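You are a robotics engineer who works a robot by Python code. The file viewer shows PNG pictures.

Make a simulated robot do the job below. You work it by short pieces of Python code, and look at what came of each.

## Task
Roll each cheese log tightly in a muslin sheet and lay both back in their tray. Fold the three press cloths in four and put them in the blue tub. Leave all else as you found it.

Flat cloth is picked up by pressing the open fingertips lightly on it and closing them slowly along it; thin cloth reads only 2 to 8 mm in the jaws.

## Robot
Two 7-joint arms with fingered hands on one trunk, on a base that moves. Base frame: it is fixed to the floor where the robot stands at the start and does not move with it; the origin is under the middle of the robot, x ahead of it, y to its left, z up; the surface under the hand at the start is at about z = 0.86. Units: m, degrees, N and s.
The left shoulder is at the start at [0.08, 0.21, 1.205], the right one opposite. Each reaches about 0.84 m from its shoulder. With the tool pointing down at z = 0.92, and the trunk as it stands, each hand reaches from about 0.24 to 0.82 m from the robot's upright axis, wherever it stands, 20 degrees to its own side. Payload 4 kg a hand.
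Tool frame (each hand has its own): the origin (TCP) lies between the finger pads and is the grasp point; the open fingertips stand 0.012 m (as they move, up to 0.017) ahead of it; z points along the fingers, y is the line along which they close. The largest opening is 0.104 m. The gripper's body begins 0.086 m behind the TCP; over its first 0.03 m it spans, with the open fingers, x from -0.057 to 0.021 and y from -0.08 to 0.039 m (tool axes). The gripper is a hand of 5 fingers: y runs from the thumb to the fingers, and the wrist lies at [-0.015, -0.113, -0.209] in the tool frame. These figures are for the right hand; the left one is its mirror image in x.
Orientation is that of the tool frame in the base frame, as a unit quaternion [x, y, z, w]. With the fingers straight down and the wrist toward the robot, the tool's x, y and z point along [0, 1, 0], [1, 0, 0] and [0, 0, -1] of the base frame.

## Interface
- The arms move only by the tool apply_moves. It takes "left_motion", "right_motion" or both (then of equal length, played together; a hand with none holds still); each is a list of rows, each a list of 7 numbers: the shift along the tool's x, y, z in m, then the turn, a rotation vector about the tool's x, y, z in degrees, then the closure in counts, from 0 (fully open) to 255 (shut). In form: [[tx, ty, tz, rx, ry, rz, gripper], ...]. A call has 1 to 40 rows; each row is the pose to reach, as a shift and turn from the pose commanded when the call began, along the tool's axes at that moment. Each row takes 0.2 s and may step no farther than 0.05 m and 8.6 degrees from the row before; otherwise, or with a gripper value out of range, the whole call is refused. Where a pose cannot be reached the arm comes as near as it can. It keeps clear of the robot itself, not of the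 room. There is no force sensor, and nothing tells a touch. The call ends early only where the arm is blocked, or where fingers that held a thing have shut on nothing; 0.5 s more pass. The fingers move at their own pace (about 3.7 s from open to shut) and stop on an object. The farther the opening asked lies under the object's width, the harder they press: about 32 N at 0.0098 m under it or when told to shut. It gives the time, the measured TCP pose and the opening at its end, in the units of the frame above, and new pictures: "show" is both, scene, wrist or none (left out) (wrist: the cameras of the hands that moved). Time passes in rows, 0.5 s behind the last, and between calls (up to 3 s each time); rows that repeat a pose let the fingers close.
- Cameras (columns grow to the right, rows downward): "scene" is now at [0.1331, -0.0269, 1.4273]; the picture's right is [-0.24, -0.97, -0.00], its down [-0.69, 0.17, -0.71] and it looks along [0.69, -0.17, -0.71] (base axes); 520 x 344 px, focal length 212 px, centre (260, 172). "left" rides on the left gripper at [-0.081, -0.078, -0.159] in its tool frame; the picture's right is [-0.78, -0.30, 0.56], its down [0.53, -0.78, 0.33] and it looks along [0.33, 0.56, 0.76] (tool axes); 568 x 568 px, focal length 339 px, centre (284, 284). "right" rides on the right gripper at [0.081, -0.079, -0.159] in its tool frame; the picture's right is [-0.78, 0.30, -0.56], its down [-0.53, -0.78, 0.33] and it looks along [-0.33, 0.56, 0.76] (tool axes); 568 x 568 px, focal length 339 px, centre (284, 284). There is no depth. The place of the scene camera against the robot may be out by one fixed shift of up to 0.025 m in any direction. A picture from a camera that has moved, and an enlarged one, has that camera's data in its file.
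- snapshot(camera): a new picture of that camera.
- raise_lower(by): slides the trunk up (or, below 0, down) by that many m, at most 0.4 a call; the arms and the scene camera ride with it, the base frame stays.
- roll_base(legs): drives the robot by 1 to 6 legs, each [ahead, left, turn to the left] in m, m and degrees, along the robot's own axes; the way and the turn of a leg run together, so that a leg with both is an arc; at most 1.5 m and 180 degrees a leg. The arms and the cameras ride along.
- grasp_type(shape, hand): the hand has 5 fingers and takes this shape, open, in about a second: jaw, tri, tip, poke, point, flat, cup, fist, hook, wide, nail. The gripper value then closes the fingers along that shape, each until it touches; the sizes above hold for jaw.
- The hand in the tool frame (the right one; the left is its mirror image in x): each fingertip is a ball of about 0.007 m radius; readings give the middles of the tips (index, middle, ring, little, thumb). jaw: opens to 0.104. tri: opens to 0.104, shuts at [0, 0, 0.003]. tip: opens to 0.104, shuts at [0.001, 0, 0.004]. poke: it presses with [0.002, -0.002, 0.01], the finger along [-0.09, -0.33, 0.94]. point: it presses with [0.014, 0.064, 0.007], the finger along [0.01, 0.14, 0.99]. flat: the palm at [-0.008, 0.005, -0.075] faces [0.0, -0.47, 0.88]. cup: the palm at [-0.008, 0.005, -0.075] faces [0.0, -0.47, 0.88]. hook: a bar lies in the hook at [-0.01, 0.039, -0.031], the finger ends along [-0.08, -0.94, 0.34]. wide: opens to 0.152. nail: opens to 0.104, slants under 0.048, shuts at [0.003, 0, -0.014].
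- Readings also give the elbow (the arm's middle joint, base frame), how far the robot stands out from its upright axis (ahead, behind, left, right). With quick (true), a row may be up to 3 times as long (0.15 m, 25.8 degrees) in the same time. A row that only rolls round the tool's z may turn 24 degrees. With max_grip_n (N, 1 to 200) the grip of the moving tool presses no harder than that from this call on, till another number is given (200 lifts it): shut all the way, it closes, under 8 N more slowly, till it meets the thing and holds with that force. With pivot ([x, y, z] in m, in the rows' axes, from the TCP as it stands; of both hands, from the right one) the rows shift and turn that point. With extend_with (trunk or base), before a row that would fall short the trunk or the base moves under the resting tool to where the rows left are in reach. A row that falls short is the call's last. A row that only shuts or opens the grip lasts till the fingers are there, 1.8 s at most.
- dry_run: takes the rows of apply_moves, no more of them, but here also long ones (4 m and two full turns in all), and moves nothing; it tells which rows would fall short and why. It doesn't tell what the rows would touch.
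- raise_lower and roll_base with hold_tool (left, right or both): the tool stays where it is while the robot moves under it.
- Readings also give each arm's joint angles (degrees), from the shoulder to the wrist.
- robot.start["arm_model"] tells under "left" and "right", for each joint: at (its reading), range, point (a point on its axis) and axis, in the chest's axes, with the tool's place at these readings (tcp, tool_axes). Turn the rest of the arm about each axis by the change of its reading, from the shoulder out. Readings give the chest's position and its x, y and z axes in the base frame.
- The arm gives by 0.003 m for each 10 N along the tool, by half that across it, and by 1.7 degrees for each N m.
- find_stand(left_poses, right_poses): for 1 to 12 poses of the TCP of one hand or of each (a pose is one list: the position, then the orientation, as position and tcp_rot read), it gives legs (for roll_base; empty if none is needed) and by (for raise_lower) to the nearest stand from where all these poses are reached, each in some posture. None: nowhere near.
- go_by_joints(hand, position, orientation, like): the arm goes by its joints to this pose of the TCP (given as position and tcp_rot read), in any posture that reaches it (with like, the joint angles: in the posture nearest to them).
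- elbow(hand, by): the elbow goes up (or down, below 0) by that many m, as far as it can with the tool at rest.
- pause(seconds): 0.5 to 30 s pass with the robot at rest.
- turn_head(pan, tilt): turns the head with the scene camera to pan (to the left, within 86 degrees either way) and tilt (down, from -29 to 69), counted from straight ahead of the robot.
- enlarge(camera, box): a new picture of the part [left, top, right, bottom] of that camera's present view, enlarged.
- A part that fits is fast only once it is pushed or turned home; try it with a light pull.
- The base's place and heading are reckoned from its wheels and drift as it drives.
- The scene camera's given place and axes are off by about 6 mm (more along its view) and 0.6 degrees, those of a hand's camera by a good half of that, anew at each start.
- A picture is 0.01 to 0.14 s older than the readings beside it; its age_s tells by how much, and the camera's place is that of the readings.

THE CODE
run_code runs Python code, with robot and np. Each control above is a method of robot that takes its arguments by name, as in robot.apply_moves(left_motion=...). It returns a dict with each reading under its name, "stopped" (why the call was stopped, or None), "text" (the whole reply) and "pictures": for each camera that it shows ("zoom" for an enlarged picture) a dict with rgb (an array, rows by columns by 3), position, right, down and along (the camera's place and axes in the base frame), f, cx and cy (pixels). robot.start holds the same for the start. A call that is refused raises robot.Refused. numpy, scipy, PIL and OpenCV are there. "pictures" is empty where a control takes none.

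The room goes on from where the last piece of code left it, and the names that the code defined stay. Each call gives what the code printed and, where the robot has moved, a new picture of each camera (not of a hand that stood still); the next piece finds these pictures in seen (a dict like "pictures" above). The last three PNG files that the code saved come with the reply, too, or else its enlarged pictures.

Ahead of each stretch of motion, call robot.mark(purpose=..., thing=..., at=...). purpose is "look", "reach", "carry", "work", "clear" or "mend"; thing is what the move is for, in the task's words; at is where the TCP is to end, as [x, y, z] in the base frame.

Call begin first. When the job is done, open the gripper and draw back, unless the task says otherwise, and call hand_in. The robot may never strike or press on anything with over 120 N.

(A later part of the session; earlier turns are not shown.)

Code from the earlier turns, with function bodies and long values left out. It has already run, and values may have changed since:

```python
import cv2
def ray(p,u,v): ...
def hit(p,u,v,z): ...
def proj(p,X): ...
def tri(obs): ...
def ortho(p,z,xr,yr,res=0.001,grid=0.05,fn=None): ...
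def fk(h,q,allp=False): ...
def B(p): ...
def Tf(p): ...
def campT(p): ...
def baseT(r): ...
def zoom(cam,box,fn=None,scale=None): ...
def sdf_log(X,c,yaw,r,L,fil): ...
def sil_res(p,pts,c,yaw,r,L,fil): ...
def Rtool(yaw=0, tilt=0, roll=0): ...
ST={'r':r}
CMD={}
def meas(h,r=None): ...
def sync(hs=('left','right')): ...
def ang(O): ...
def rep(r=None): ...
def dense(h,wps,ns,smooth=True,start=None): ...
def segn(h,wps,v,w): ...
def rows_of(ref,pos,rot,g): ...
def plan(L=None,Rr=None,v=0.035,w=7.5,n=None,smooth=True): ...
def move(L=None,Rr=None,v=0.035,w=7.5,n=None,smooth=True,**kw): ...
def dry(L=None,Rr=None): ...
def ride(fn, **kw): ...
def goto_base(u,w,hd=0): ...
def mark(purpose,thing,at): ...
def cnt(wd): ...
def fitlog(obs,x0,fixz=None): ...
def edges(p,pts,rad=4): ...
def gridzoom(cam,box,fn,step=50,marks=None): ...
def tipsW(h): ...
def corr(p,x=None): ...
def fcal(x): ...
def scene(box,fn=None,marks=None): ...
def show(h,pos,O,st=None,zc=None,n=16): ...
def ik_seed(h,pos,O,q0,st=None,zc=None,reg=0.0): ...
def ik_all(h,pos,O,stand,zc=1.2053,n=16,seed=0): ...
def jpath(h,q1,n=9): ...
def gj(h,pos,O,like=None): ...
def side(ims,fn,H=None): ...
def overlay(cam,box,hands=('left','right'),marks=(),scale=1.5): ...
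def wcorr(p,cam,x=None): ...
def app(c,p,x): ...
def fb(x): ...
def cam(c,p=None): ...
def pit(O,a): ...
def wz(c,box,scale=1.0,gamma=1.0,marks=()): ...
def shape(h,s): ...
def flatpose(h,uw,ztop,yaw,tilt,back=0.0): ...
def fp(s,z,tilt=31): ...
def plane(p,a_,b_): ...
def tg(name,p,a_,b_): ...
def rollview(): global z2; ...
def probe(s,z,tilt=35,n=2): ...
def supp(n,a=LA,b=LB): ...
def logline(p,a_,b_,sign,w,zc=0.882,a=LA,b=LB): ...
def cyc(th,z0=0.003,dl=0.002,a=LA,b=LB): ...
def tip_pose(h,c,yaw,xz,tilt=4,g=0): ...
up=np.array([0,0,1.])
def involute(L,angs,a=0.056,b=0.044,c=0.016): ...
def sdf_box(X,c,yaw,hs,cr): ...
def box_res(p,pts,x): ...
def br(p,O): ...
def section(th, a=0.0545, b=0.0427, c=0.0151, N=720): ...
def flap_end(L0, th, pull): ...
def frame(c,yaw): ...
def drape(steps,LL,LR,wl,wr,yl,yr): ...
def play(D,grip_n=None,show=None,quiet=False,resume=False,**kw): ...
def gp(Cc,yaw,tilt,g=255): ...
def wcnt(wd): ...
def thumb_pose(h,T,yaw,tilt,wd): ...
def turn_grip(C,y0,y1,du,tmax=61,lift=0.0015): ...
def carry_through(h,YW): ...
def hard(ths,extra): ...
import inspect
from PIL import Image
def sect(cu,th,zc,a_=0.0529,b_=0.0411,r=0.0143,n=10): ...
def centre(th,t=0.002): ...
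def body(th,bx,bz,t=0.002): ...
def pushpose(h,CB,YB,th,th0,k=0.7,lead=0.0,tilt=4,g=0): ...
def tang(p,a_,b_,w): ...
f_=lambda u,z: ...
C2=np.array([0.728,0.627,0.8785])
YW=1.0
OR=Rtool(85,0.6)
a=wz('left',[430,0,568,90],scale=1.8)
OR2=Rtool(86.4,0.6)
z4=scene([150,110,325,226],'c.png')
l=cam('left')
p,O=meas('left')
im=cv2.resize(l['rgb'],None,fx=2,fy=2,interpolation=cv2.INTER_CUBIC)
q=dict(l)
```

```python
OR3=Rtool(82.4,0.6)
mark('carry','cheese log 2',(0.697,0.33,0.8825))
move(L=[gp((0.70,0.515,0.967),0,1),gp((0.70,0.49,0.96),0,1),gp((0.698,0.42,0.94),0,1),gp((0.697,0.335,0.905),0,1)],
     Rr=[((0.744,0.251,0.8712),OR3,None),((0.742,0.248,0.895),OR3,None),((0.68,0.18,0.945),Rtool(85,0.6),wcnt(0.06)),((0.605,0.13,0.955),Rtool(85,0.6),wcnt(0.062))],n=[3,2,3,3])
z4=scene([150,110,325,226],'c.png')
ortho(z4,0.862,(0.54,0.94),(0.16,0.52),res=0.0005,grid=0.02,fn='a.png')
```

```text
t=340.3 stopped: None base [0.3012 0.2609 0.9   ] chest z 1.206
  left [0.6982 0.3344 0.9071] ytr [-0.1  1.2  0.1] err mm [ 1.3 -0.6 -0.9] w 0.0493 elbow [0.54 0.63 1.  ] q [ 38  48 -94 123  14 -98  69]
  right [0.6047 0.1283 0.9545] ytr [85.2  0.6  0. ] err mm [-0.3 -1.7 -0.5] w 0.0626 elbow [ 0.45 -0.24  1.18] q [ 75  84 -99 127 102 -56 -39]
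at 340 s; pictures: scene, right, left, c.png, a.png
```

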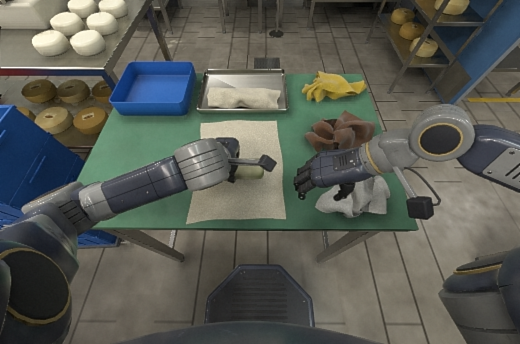

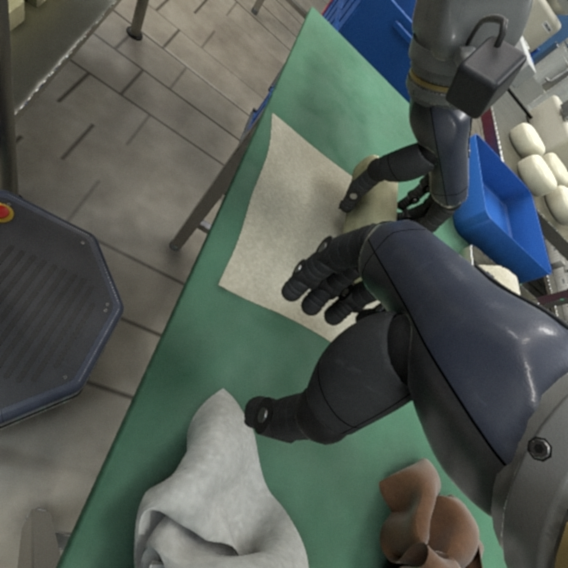

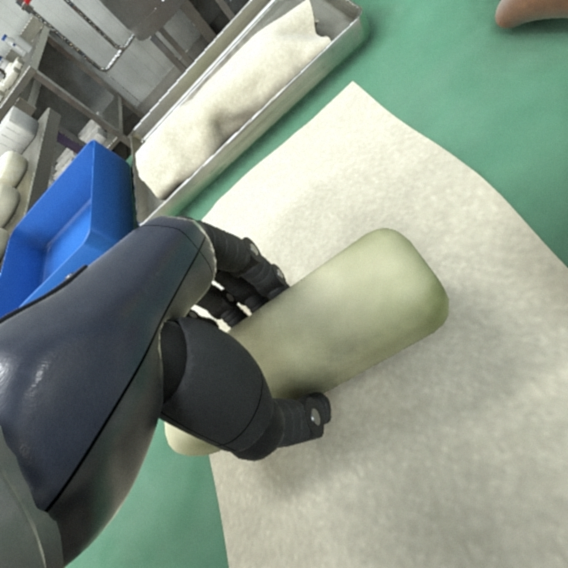

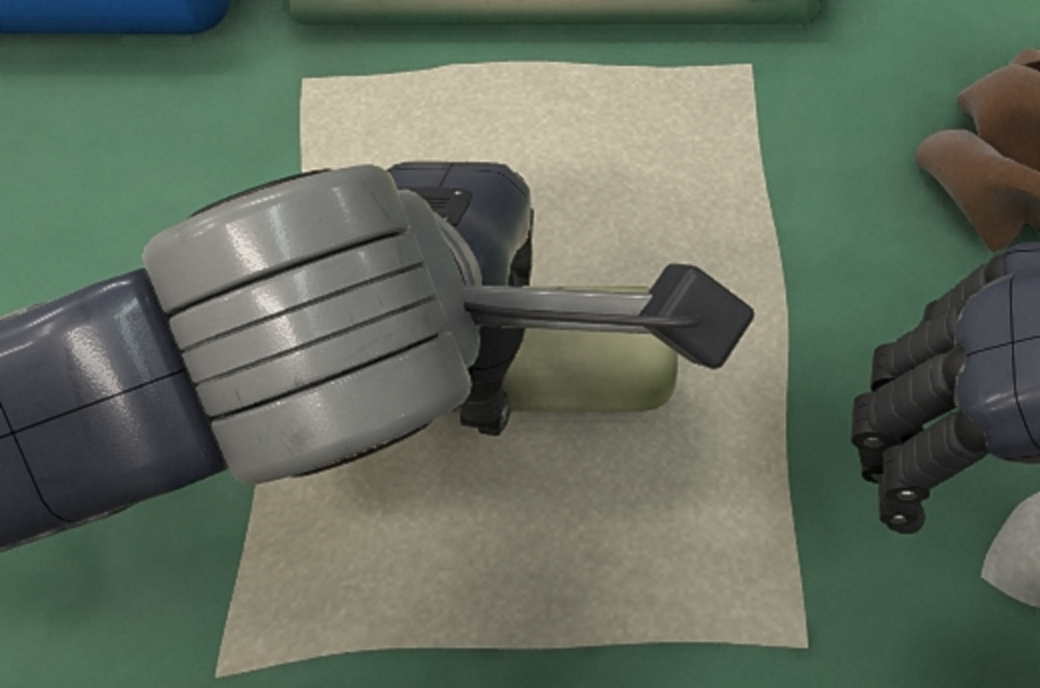

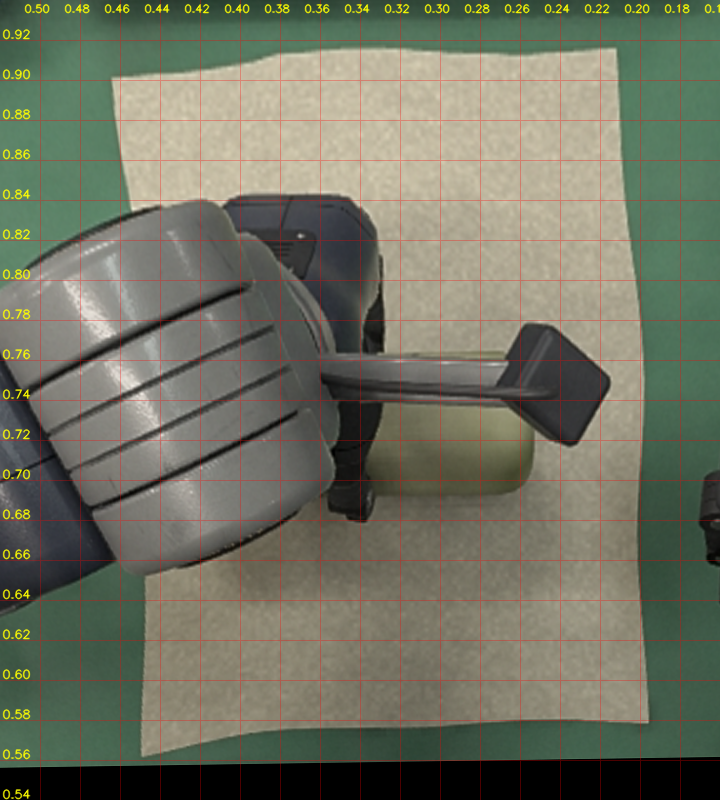

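```python
import linecache
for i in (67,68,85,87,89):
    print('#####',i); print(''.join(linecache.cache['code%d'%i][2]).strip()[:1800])
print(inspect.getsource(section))
for th,pu in [(0,0),(0,25),(0,60),(0,95),(15,110),(35,120),(55,128),(78,140),(88,165),(90,190),(90,220),(90,250),(90,270)]:
    print(th,pu,flap_end(0.098,th,pu))
```

```text
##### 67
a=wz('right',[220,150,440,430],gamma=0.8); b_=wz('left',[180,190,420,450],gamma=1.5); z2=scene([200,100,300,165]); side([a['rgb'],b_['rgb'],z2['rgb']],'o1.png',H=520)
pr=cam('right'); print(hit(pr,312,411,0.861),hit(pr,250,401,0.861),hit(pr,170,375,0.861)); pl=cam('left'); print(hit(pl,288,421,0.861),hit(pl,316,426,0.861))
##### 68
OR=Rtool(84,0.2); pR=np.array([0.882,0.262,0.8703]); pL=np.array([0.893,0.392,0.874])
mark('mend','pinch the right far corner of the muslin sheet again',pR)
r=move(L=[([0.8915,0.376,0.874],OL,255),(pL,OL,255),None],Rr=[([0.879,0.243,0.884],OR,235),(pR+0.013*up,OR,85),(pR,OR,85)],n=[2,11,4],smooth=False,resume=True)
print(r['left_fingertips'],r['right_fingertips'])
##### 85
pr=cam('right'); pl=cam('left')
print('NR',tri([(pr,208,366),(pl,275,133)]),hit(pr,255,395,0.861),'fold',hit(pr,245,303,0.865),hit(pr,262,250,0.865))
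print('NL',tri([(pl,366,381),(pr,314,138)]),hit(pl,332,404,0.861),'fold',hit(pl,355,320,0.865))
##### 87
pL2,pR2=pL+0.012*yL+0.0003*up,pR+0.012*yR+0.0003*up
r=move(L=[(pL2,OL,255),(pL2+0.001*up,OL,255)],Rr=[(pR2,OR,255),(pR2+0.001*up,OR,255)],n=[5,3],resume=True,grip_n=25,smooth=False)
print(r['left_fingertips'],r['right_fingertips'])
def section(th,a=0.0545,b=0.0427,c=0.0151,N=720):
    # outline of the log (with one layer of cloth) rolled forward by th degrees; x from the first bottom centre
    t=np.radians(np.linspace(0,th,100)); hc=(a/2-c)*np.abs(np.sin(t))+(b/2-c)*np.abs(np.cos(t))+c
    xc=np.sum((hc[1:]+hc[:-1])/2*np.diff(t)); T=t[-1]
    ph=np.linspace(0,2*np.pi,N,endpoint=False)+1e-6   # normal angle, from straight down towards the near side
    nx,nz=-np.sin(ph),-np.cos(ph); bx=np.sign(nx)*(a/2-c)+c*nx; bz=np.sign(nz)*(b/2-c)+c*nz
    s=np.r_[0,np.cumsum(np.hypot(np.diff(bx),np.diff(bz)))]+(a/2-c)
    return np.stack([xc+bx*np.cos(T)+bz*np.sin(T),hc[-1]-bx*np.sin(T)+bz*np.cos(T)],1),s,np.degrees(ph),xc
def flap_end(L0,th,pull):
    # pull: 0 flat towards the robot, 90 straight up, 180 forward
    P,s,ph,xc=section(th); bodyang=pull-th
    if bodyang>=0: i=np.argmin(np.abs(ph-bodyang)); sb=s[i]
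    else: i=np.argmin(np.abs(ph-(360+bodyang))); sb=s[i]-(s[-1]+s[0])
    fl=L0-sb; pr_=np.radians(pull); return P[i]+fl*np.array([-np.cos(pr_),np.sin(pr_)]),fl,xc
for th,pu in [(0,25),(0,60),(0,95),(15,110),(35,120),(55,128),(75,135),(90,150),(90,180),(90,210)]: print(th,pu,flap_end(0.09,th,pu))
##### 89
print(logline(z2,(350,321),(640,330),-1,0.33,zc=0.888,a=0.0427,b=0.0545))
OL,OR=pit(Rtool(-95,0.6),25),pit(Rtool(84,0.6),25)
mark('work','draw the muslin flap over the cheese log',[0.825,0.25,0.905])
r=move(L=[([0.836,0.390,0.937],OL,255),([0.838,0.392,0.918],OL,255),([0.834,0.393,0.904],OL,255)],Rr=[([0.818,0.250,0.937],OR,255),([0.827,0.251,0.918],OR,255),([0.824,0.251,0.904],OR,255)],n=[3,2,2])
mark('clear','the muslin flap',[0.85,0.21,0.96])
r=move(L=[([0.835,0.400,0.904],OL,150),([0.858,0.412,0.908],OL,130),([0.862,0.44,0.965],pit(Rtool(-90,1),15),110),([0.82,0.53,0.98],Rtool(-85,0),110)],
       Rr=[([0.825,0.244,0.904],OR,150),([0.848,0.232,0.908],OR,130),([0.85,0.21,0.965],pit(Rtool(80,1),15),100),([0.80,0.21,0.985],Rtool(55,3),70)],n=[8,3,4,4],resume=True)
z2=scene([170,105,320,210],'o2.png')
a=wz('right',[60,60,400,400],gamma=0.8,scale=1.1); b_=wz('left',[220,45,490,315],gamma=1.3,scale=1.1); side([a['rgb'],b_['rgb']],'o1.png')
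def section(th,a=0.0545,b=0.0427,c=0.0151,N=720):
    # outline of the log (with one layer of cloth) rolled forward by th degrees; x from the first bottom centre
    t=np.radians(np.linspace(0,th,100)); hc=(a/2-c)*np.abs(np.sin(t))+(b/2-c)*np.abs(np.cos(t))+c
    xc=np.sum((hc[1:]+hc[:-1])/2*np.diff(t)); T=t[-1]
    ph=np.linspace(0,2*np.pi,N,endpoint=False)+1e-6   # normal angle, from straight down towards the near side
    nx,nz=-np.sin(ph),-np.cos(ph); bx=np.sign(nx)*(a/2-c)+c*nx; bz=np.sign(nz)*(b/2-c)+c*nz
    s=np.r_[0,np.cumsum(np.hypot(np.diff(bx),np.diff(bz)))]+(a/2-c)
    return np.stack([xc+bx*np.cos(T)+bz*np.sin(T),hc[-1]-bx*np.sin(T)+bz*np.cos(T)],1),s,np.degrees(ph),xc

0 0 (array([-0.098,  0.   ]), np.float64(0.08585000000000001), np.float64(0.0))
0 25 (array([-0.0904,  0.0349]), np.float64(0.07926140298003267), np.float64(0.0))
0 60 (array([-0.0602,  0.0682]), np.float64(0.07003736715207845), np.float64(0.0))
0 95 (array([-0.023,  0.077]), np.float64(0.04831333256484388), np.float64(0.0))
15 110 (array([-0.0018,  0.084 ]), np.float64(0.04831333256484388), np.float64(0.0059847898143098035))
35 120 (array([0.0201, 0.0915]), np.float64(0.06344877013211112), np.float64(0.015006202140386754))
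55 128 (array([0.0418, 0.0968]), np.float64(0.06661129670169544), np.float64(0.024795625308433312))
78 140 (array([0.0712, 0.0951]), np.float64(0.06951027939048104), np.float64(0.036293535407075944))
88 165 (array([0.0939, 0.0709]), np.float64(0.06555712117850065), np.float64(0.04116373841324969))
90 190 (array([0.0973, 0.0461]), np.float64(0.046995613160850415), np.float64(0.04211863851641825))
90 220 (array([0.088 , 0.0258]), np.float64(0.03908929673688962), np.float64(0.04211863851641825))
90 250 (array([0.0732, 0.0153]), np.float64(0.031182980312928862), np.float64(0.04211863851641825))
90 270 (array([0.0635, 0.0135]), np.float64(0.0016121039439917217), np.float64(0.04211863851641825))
at 340 s; pictures: none, as the robot has not moved
```

```python
YW=2.8; C2=np.array([0.6915,0.3225,0.8790])
move(L=[gp(C2+0.008*up,YW,1),gp(C2,YW,1)],n=[2,2],quiet=True)
print(meas('left')[0]); C2m=meas('left')[0]+[0,0.004,0]
OL,OR=Rtool(-84,0.6),Rtool(86,0.6)
pL=np.array([0.588,0.4145,0.8708]); pR=np.array([0.600,0.2305,0.8712])
mark('reach','near corners of muslin sheet 2',pL)
move(L=[gp(C2,YW,1,wcnt(0.066)),gp(C2+0.045*up,YW-3,1,wcnt(0.066)),((0.635,0.395,0.935),Rtool(-48,1),108),(pL+0.022*up,OL,110)],
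     Rr=[None,None,((0.603,0.175,0.94),OR,108),(pR+0.022*up,OR,110)],n=[2,2,6,5])
z4=scene([150,110,325,226],'c.png')
```

```text
[0.6927 0.3217 0.8815]
t=345.9 stopped: None base [0.3012 0.2609 0.9   ] chest z 1.206
  left [0.5894 0.4151 0.8921] ytr [-84.3   0.5   0.2] err mm [ 1.4  0.6 -0.7] w 0.0593 elbow [0.39 0.75 1.1 ] q [  83   68 -108  124   89  -61  -48]
  right [0.5999 0.2296 0.8925] ytr [86.3  0.4  0.3] err mm [-0.1 -0.9 -0.7] w 0.0588 elbow [ 0.56 -0.18  1.14] q [  50   75 -110  122   74  -45  -12]
at 346 s; pictures: scene, right, left, c.png
```

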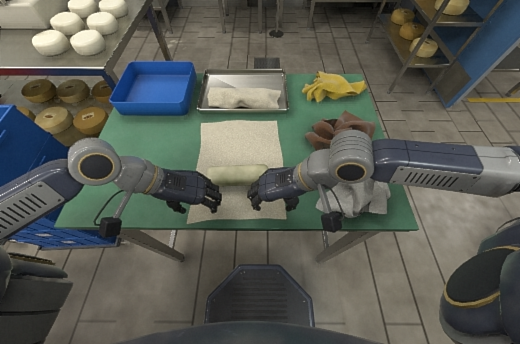

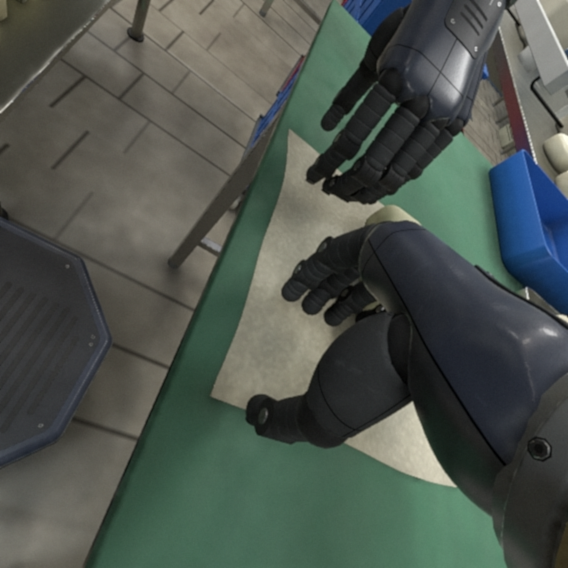

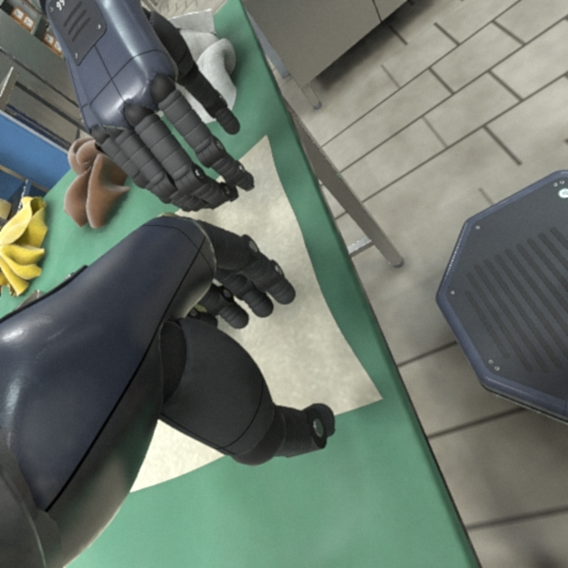

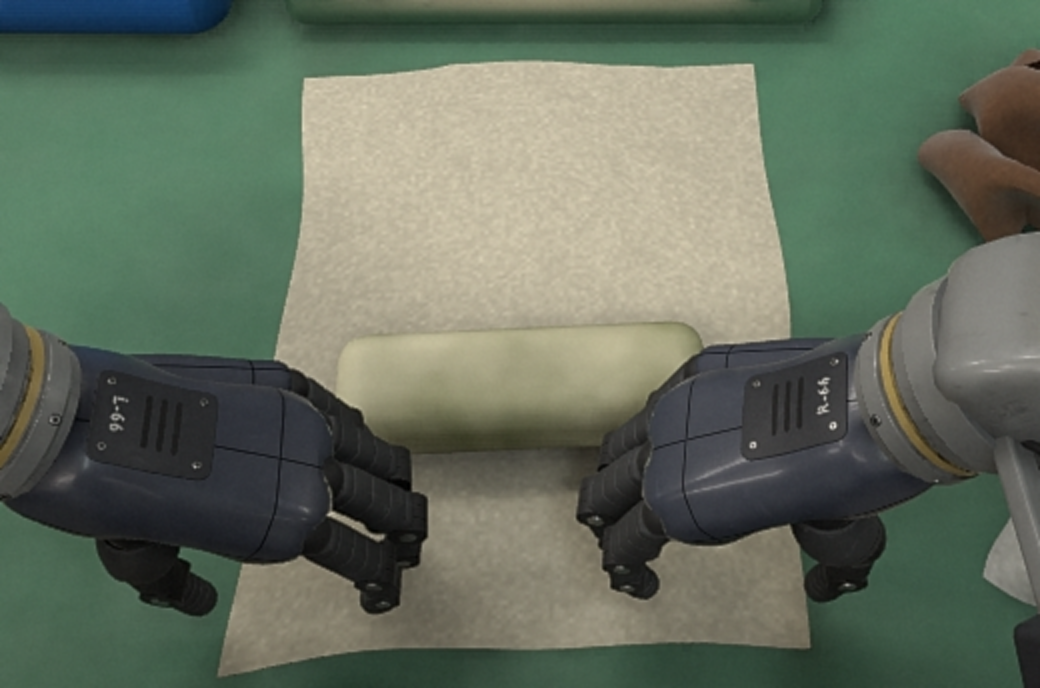

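```python
pr=cam('right'); pl=cam('left')
print('NR',tri([(pr,210,397),(pl,268,135)]),hit(pr,210,397,0.861),hit(pr,245,409,0.861),hit(pr,356,446,0.861))
print('NL',tri([(pl,383,399),(pr,289,128)]),hit(pl,383,399,0.861),hit(pl,336,415,0.861),hit(pl,222,457,0.861))
print(np.round(tipsW('left'),4)); print(np.round(tipsW('right'),4))
print(logline(z4,(370,337),(670,322),1,0.326,zc=0.8825),logline(z4,(415,453),(595,446),-1,0.326,zc=0.8825))
```

```text
NR (array([0.5786, 0.196 , 0.8615]), [array([-1.1, -0.3]), array([-0.7,  0.2])]) [0.5795 0.1962 0.861 ] [0.6026 0.1975 0.861 ] [0.693  0.2034 0.861 ]
NL (array([0.5612, 0.4485, 0.8602]), [array([-0.8,  0.3]), array([-0.4, -0.2])]) [0.5605 0.4487 0.861 ] [0.5891 0.4485 0.861 ] [0.6766 0.4497 0.861 ]
[[0.5863 0.3795 0.8885]
 [0.6041 0.3793 0.8878]
 [0.6219 0.3811 0.8928]
 [0.6353 0.3807 0.904 ]
 [0.5854 0.4525 0.8884]]
[[0.5962 0.2676 0.888 ]
 [0.6136 0.2652 0.8895]
 [0.6304 0.2642 0.892 ]
 [0.6456 0.2659 0.9059]
 [0.5971 0.1913 0.889 ]]
(np.float64(0.692), np.float64(4.3)) (np.float64(0.6937), np.float64(3.4))
at 346 s; pictures: none, as the robot has not moved
```

```python
pL=np.array([0.587,0.4135,0.8710]); pR=np.array([0.603,0.2335,0.8712])
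mark('work','pinch the near corners of muslin sheet 2',pR)
r=move(L=[(pL+0.007*up,OL,110),(pL,OL,110)],Rr=[(pR+0.007*up,OR,110),(pR,OR,110)],n=[2,2],grip_n=8)
yL,yR=OL[:,1]*[1,1,0],OR[:,1]*[1,1,0]
r=move(L=[(pL+0.009*yL,OL,185)],Rr=[(pR+0.009*yR,OR,185)],n=[8],resume=True,grip_n=8)
```

```text
t=347.2 stopped: None base [0.3012 0.2609 1.    ] chest z 1.206
  left [0.5881 0.413  0.8717] ytr [-84.2   0.5   0.2] err mm [ 1.1 -0.5  0.7] w 0.0593 elbow [0.38 0.75 1.09] q [  84   66 -112  122   86  -59  -49]
  right [0.6022 0.2319 0.8719] ytr [86.3  0.7  0.2] err mm [-0.8 -1.6  0.7] w 0.0592 elbow [ 0.56 -0.18  1.12] q [  50   72 -113  120   72  -43  -14]
t=349.3 stopped: None base [0.3012 0.2609 1.    ] chest z 1.206
  left [0.5888 0.4039 0.8716] ytr [-84.1   0.6   0.2] err mm [ 0.9 -0.6  0.6] w 0.0250 elbow [0.39 0.75 1.09] q [  82   65 -112  123   84  -58  -47]
  right [0.6028 0.2407 0.8722] ytr [86.3  0.6  0.1] err mm [-0.9 -1.7  1. ] w 0.0281 elbow [ 0.57 -0.17  1.12] q [  48   72 -112  119   70  -44  -11]
at 349 s; pictures: scene, right, left
```

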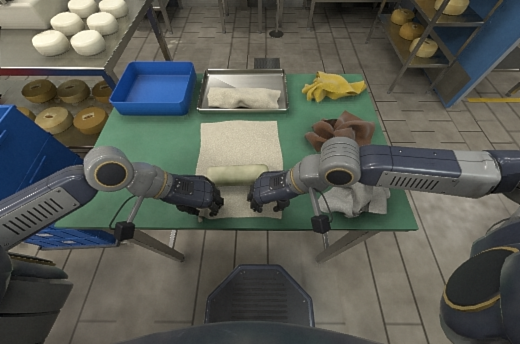

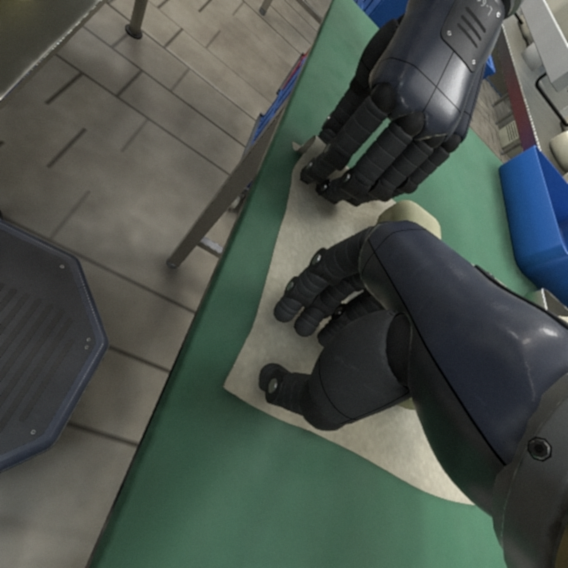

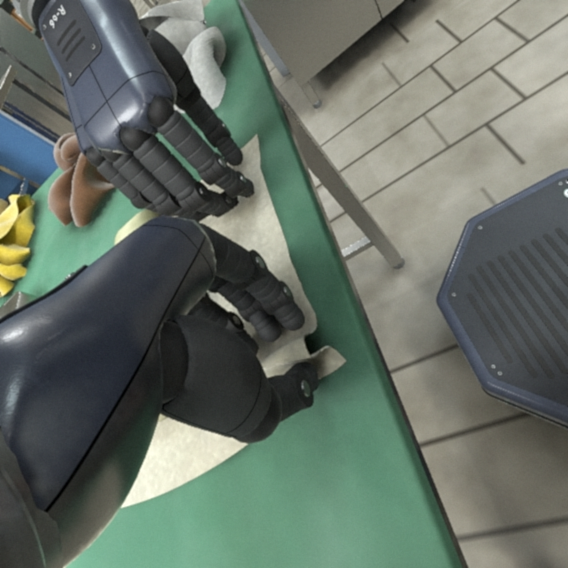

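```python
a=wz('right',[200,260,400,460],gamma=0.7,scale=1.2); b_=wz('left',[200,240,400,440],gamma=1.2,scale=1.2); side([a['rgb'],b_['rgb']],'o1.png',H=680)
print(np.round(tipsW('left'),4)); print(np.round(tipsW('right'),4))
pr=cam('right'); print(hit(pr,224,387,0.861),hit(pr,265,411,0.861))
```

```text
[[0.5853 0.3848 0.8681]
 [0.6019 0.3855 0.8693]
 [0.6181 0.3913 0.8719]
 [0.6326 0.3899 0.8837]
 [0.5872 0.4187 0.8697]]
[[0.5981 0.2615 0.8683]
 [0.616  0.261  0.868 ]
 [0.6306 0.2603 0.8715]
 [0.6464 0.2612 0.8844]
 [0.6016 0.2214 0.8697]]
[0.5802 0.2103 0.861 ] [0.6074 0.2073 0.861 ]
at 349 s; pictures: o1.png
```

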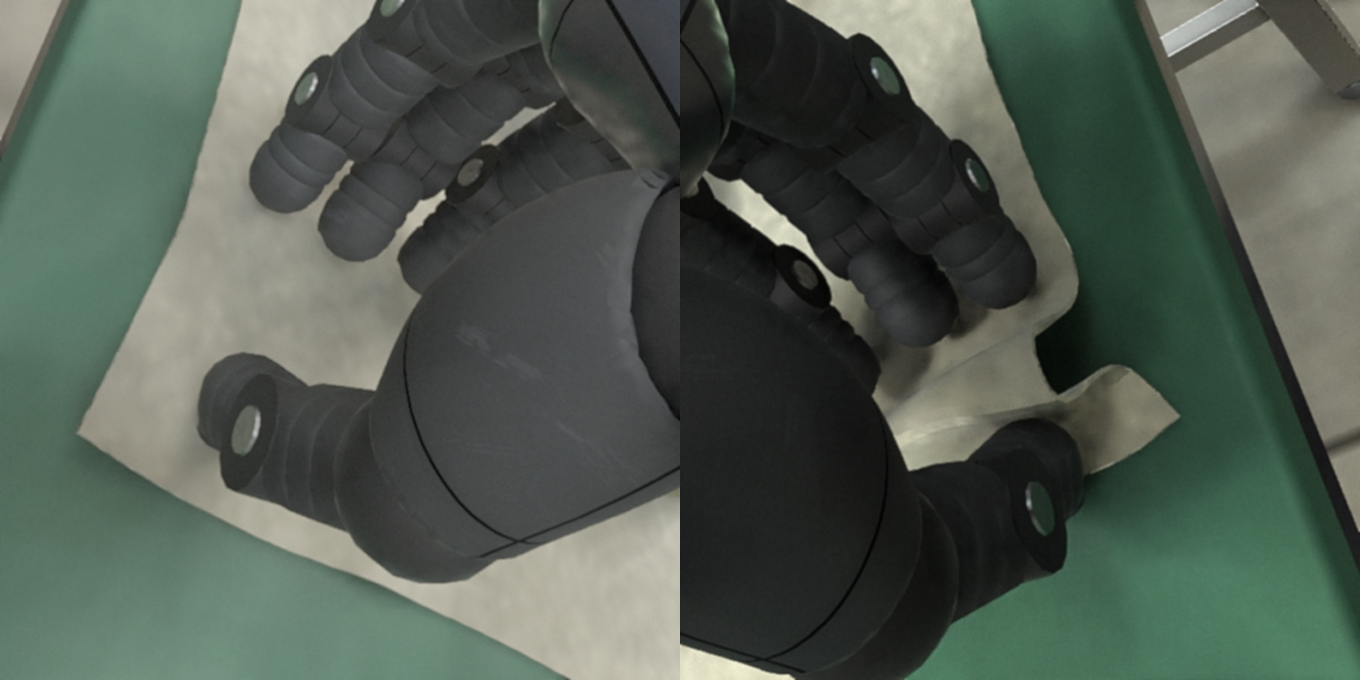

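```python
OR=Rtool(86,0.9); pR=np.array([0.605,0.2495,0.8705]); pL2=pL+0.012*yL+0.0003*up
mark('mend','pinch the near right corner of muslin sheet 2 again',pR)
r=move(L=[(pL+0.010*yL,OL,205),(pL2,OL,255),(pL2+0.001*up,OL,255)],Rr=[((0.604,0.244,0.879),OR,175),(pR+0.009*up,OR,80),(pR,OR,80)],n=[2,7,3],smooth=False,resume=True,grip_n=8)
print(np.round(tipsW('left'),4)); print(np.round(tipsW('right'),4))
a=wz('right',[180,240,400,460],gamma=0.7,scale=1.2); b_=wz('left',[200,240,400,440],gamma=1.2,scale=1.2); side([a['rgb'],b_['rgb']],'o1.png',H=680)
```

```text
t=354.8 stopped: None base [0.3012 0.2609 0.9   ] chest z 1.206
  left [0.5896 0.4016 0.8719] ytr [-84.2   0.5   0. ] err mm [ 1.4  0.1 -0.4] w 0.0066 elbow [0.4  0.75 1.09] q [  81   65 -112  123   83  -58  -46]
  right [0.6043 0.2485 0.8721] ytr [86.1  0.9 -0.2] err mm [-0.7 -1.   1.6] w 0.0722 elbow [ 0.57 -0.17  1.12] q [  46   71 -112  119   69  -44  -10]
[[0.5847 0.3924 0.8683]
 [0.6012 0.3917 0.8694]
 [0.6177 0.3987 0.872 ]
 [0.6323 0.3977 0.8832]
 [0.5885 0.4057 0.871 ]]
[[0.6017 0.2912 0.8683]
 [0.6184 0.2891 0.8694]
 [0.6353 0.2897 0.8721]
 [0.6503 0.29   0.8854]
 [0.6016 0.205  0.8681]]
at 355 s; pictures: scene, right, left, o1.png
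```

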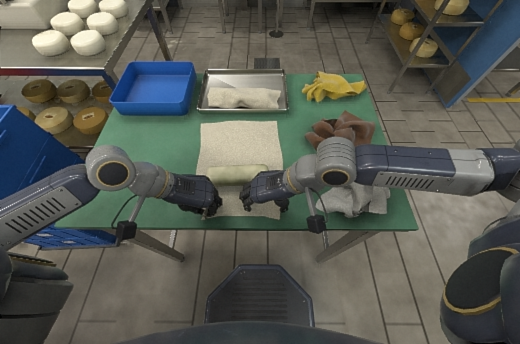

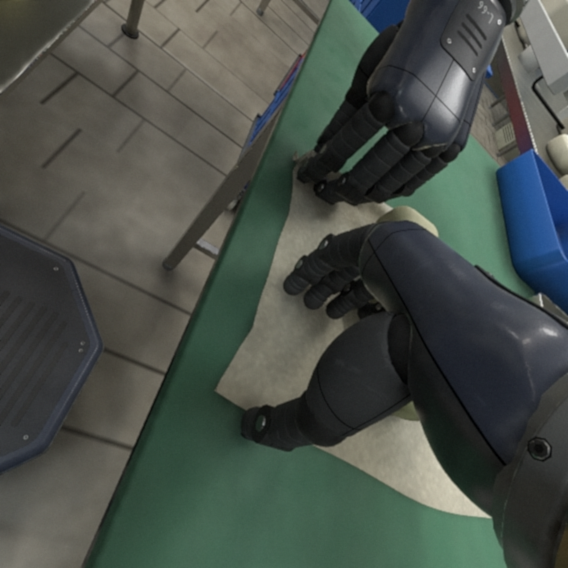

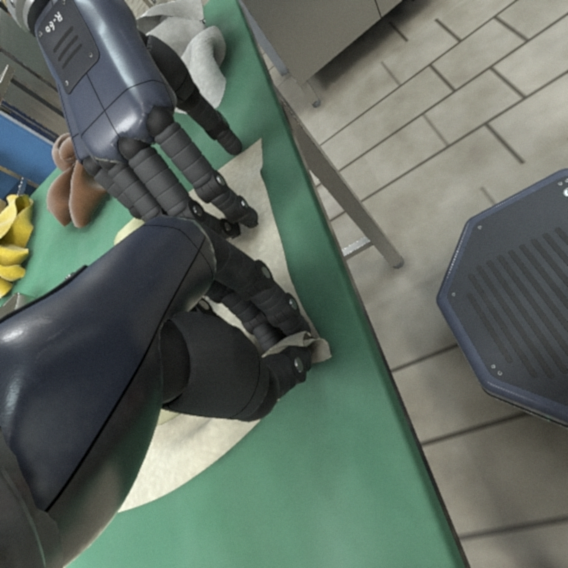

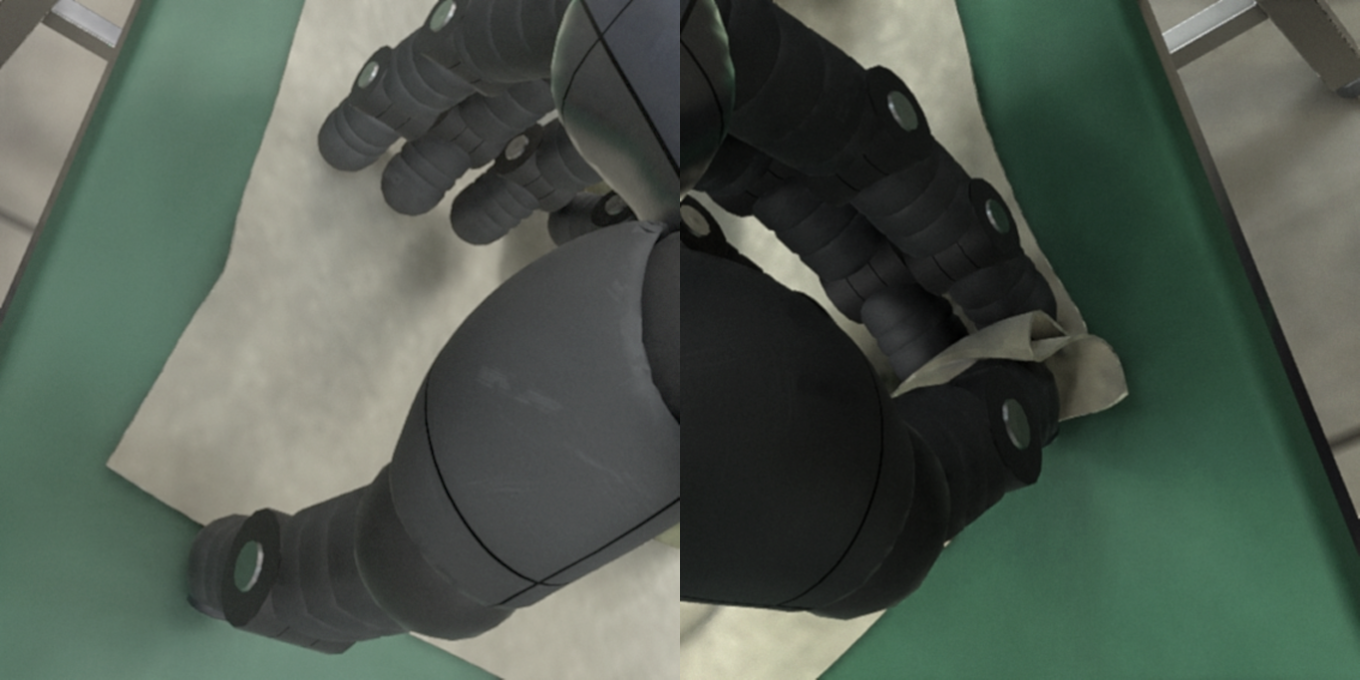

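```python
yR=OR[:,1]*[1,1,0]; OR1=Rtool(86,1.6)
mark('work','pinch the near right corner of muslin sheet 2',pR+0.012*yR)
r=move(Rr=[(pR+0.009*yR,OR1,165)],n=[8],smooth=False,resume=True,grip_n=8)
print(np.round(tipsW('right'),4))
a=wz('right',[180,240,400,460],gamma=0.7,scale=1.2); Image.fromarray(a['rgb']).save('a.png')
```

```text
t=356.9 stopped: None base [0.3012 0.2609 1.    ] chest z 1.206
  left [0.5895 0.4017 0.8719] ytr [-84.2   0.5   0. ] err mm [ 1.3  0.1 -0.4] w 0.0065 elbow [0.4  0.75 1.09] q [  81   65 -112  123   83  -58  -46]
  right [0.6051 0.2576 0.8711] ytr [86.1  1.5  0.1] err mm [-0.6 -0.9  0.6] w 0.0338 elbow [ 0.58 -0.16  1.11] q [  44   70 -111  118   68  -44   -9]
[[0.5995 0.2794 0.8689]
 [0.6175 0.2818 0.8686]
 [0.6343 0.2772 0.8718]
 [0.6494 0.2779 0.8839]
 [0.6028 0.2417 0.8699]]
at 357 s; pictures: scene, right, a.png
```

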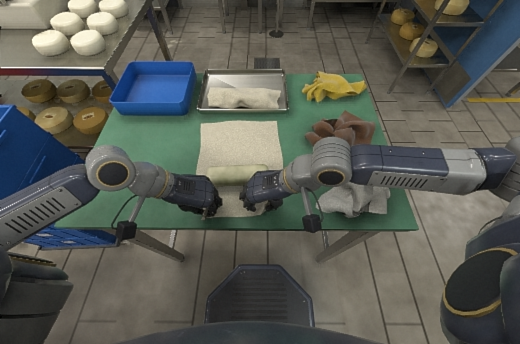

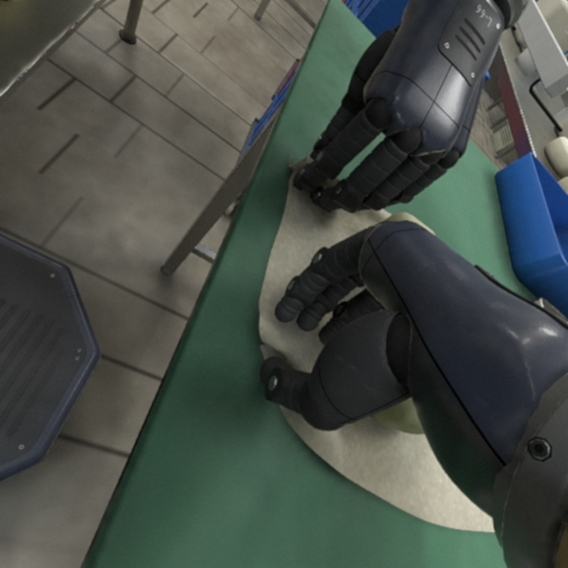

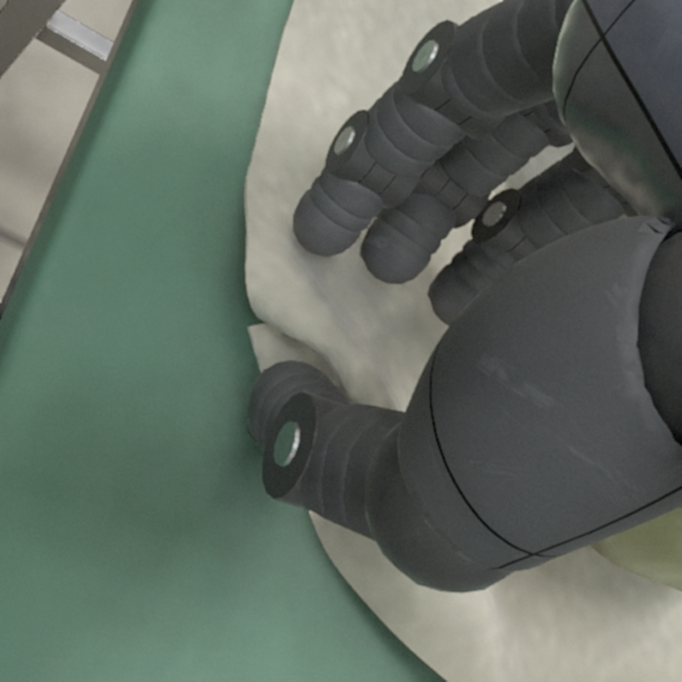

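```python
pR2=pR+0.012*yR+0.0003*up
r=move(Rr=[(pR2,OR1,255)],n=[8],smooth=False,resume=True,grip_n=8)
print(np.round(tipsW('right'),4))
a=wz('right',[180,240,400,460],gamma=0.7,scale=1.2); Image.fromarray(a['rgb']).save('a.png')
```

```text
t=359.1 stopped: None base [0.3012 0.2609 1.    ] chest z 1.206
  left [0.5895 0.4015 0.8719] ytr [-84.2   0.5   0. ] err mm [ 1.3 -0.  -0.4] w 0.0065 elbow [0.4  0.75 1.09] q [  81   65 -112  123   83  -58  -46]
  right [0.6056 0.2598 0.8714] ytr [86.1  1.5  0.1] err mm [-0.3 -1.7  0.6] w 0.0117 elbow [ 0.58 -0.16  1.11] q [  44   70 -111  118   68  -44   -8]
[[0.5995 0.2707 0.8685]
 [0.6172 0.2718 0.8692]
 [0.6339 0.2675 0.8711]
 [0.6489 0.2664 0.8836]
 [0.6049 0.2552 0.8716]]
at 359 s; pictures: scene, right, a.png
```

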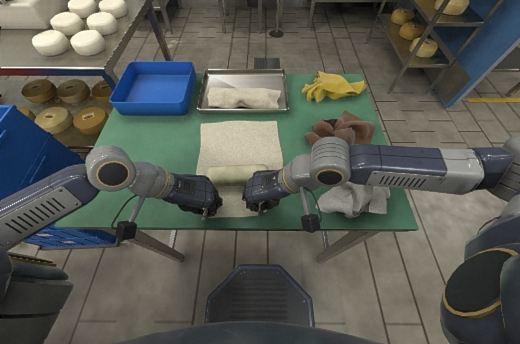

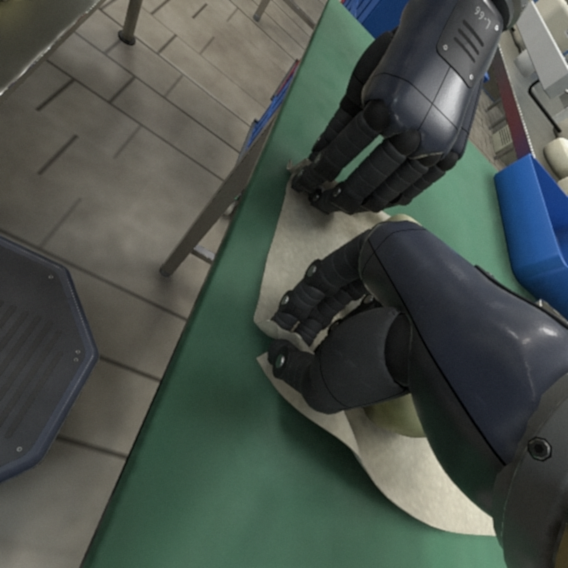

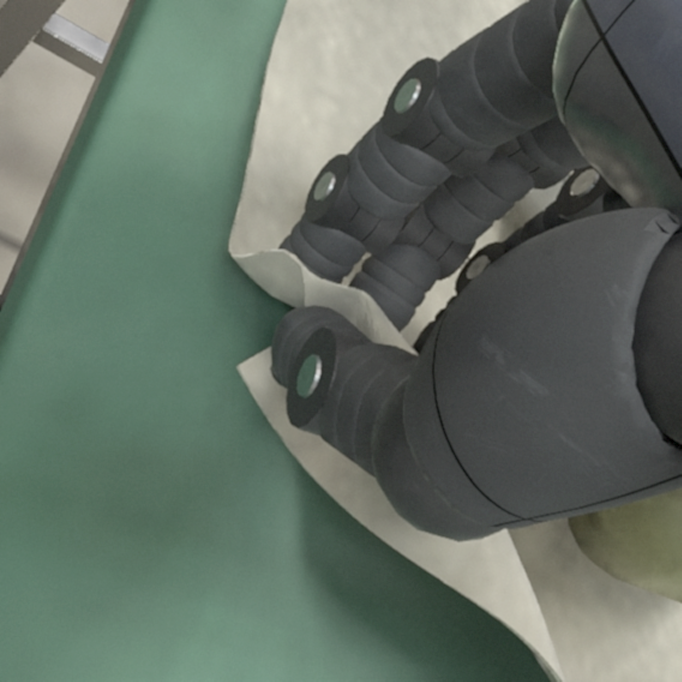

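```python
r=move(L=[(pL2+0.0025*up,OL,255)],Rr=[(pR2+0.0025*up,OR1,255)],n=[3],resume=True,grip_n=25,smooth=False)
z4=scene([170,130,310,223],'c.png')
```

```text
t=360.2 stopped: None base [0.3012 0.2609 0.9   ] chest z 1.206
  left [0.5896 0.4016 0.8729] ytr [-84.2   0.5   0.2] err mm [ 1.4  0.1 -0.9] w 0.0037 elbow [0.4  0.75 1.09] q [  81   65 -112  123   83  -58  -46]
  right [0.6054 0.2601 0.8736] ytr [86.1  1.5  0.1] err mm [-0.4 -1.4  0.3] w 0.0058 elbow [ 0.58 -0.16  1.11] q [  44   70 -111  118   68  -44   -8]
at 360 s; pictures: scene, right, c.png
```

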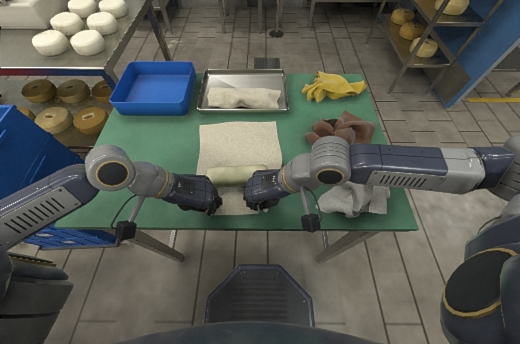

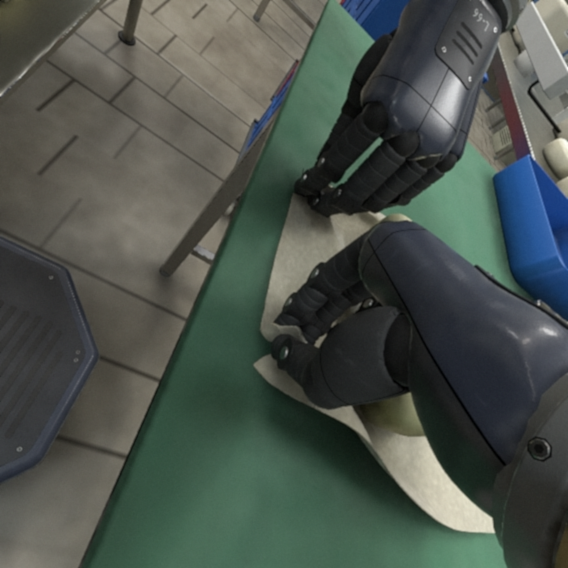

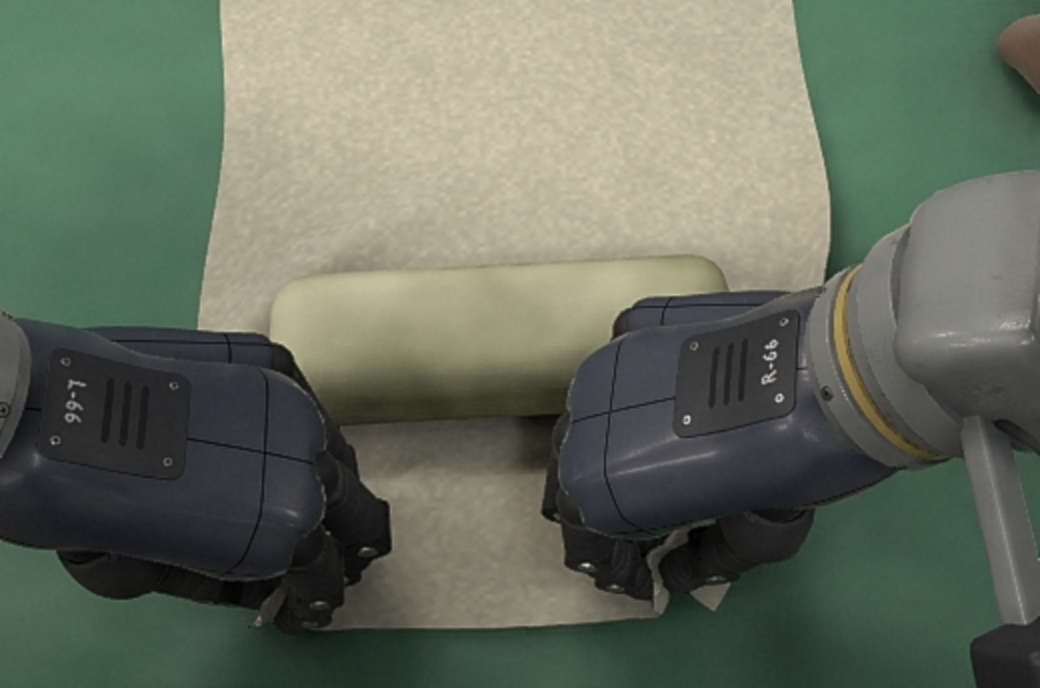

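```python
uf,yf=logline(z4,(310,277),(680,257),1,0.326,zc=0.8825); un,yn=logline(z4,(350,424),(550,415),-1,0.326,zc=0.8825); print(uf,yf,un,yn)
c0,f1,f2=frame(((uf+un)/2,0.327),(yf+yn)/2-0.3)
dl,dr=CMD['left'][0]-c0,CMD['right'][0]-c0; print(dl@f1,dl@f2,dr@f1,dr@f2)
steps=[(0,25,0),(0,60,2),(0,95,6),(15,110,9),(35,120,12),(55,128,15),(78,138,18)]
L,Rr=drape(steps,-dl@f1+0.001,-dr@f1+0.001,dl@f2+0.001,dr@f2-0.001,-85,87)
for x,y in zip(L,Rr): print(x[0].round(3),y[0].round(3))
mark('work','draw the muslin flap over cheese log 2',Rr[-1][0])
r=move(L=L,Rr=Rr,n=[3,3,3,2,3,3,3])
z4=scene([170,115,320,215],'c.png')
```

```text
0.6905 4.5 0.6916 3.8
-0.09755701120508811 0.08130029432833803 -0.08942075595653039 -0.05966122568744567
[0.595 0.403 0.902] [0.612 0.261 0.899]
[0.625 0.405 0.936] [0.639 0.263 0.929]
[0.663 0.408 0.945] [0.672 0.265 0.936]
[0.684 0.409 0.952] [0.691 0.266 0.944]
[0.706 0.41  0.959] [0.711 0.268 0.952]
[0.728 0.412 0.964] [0.732 0.269 0.958]
[0.755 0.414 0.964] [0.759 0.271 0.959]
t=364.8 stopped: None base [0.3012 0.2609 1.    ] chest z 1.206
  left [0.7562 0.4129 0.964 ] ytr [-84.8  -1.1 -17.9] err mm [ 0.8 -0.9 -0.3] w 0.0020 elbow [0.57 0.69 1.14] q [ 44  78 -84  75 116 -85 -50]
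  right [0.7585 0.27   0.9593] ytr [87.1 -0.3 18. ] err mm [-0.5 -0.8  0.4] w 0.0019 elbow [ 0.64 -0.09  1.15] q [ 24  79 -85  73 114 -72 -38]
at 365 s; pictures: scene, right, left, c.png
```

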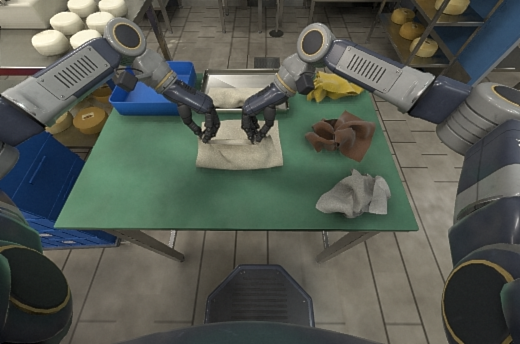

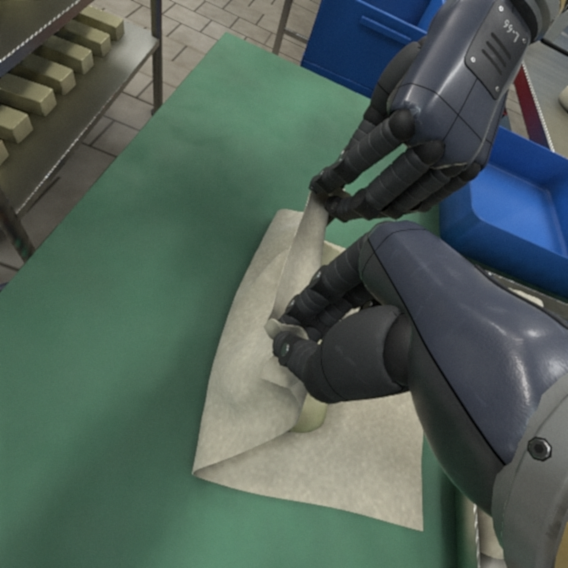

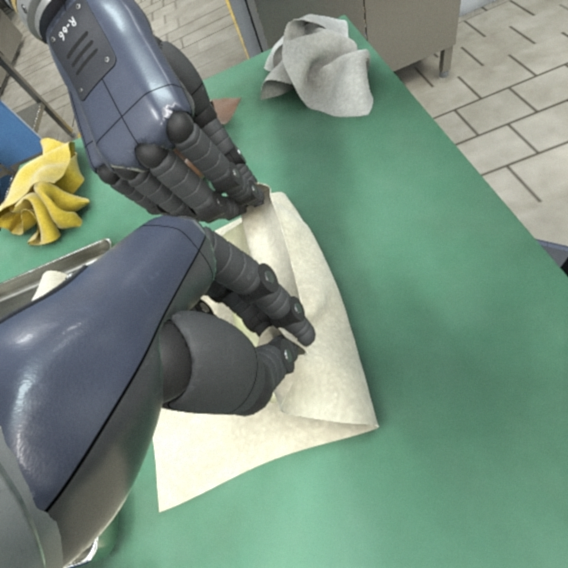

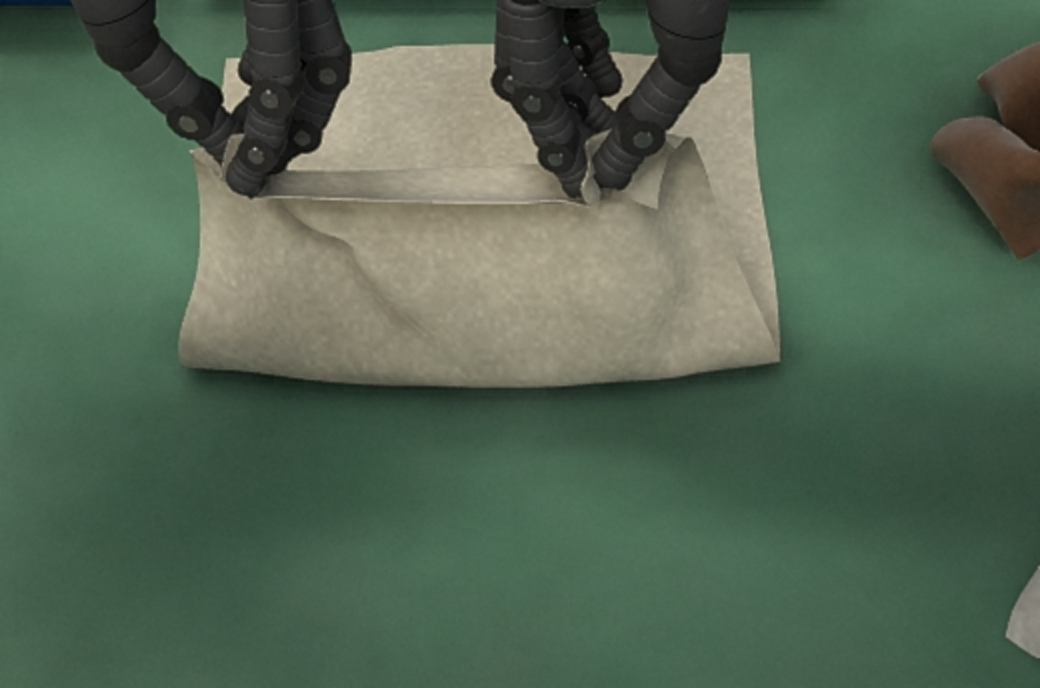

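```python
a=wz('right',[180,300,400,520],gamma=0.8,scale=1.6); im=a['rgb'].copy()
for th,cu,col in ((90,0.738,(255,0,0)),(0,0.735,(0,0,255))):
    S=sect(cu,th,0.861+centre(th,0.001)[1]); X=np.stack([S[:,0],np.full(len(S),0.255),S[:,1]],1)
    cv2.polylines(im,[proj(a,X).astype(np.int32)],True,col,1,cv2.LINE_AA)
Image.fromarray(im).save('a.png')
b=wz('left',[170,180,400,450],gamma=1.3,scale=1.6); Image.fromarray(b['rgb']).save('b.png')
pr=cam('right'); pl=cam('left')
print('fold R',tri([(pr,192,473),(z4,779,360)]),'fold L',tri([(pl,378,427),(z4,181,363)]))
print('far',hit(z4,225,58,0.861),hit(z4,749,54,0.861),'near mid',hit(z4,500,388,0.865))
```

```text
fold R (array([0.7392, 0.2003, 0.8552]), [array([-1.5,  2.3]), array([-3.7, -1.1])]) fold L (array([0.7266, 0.4509, 0.8668]), [array([0.8, 0.6]), array([ 1.3, -0.9])])
far [0.9014 0.4606 0.861 ] [0.9081 0.2073 0.861 ] near mid [0.7172 0.3169 0.865 ]
at 365 s; pictures: a.png, b.png
```

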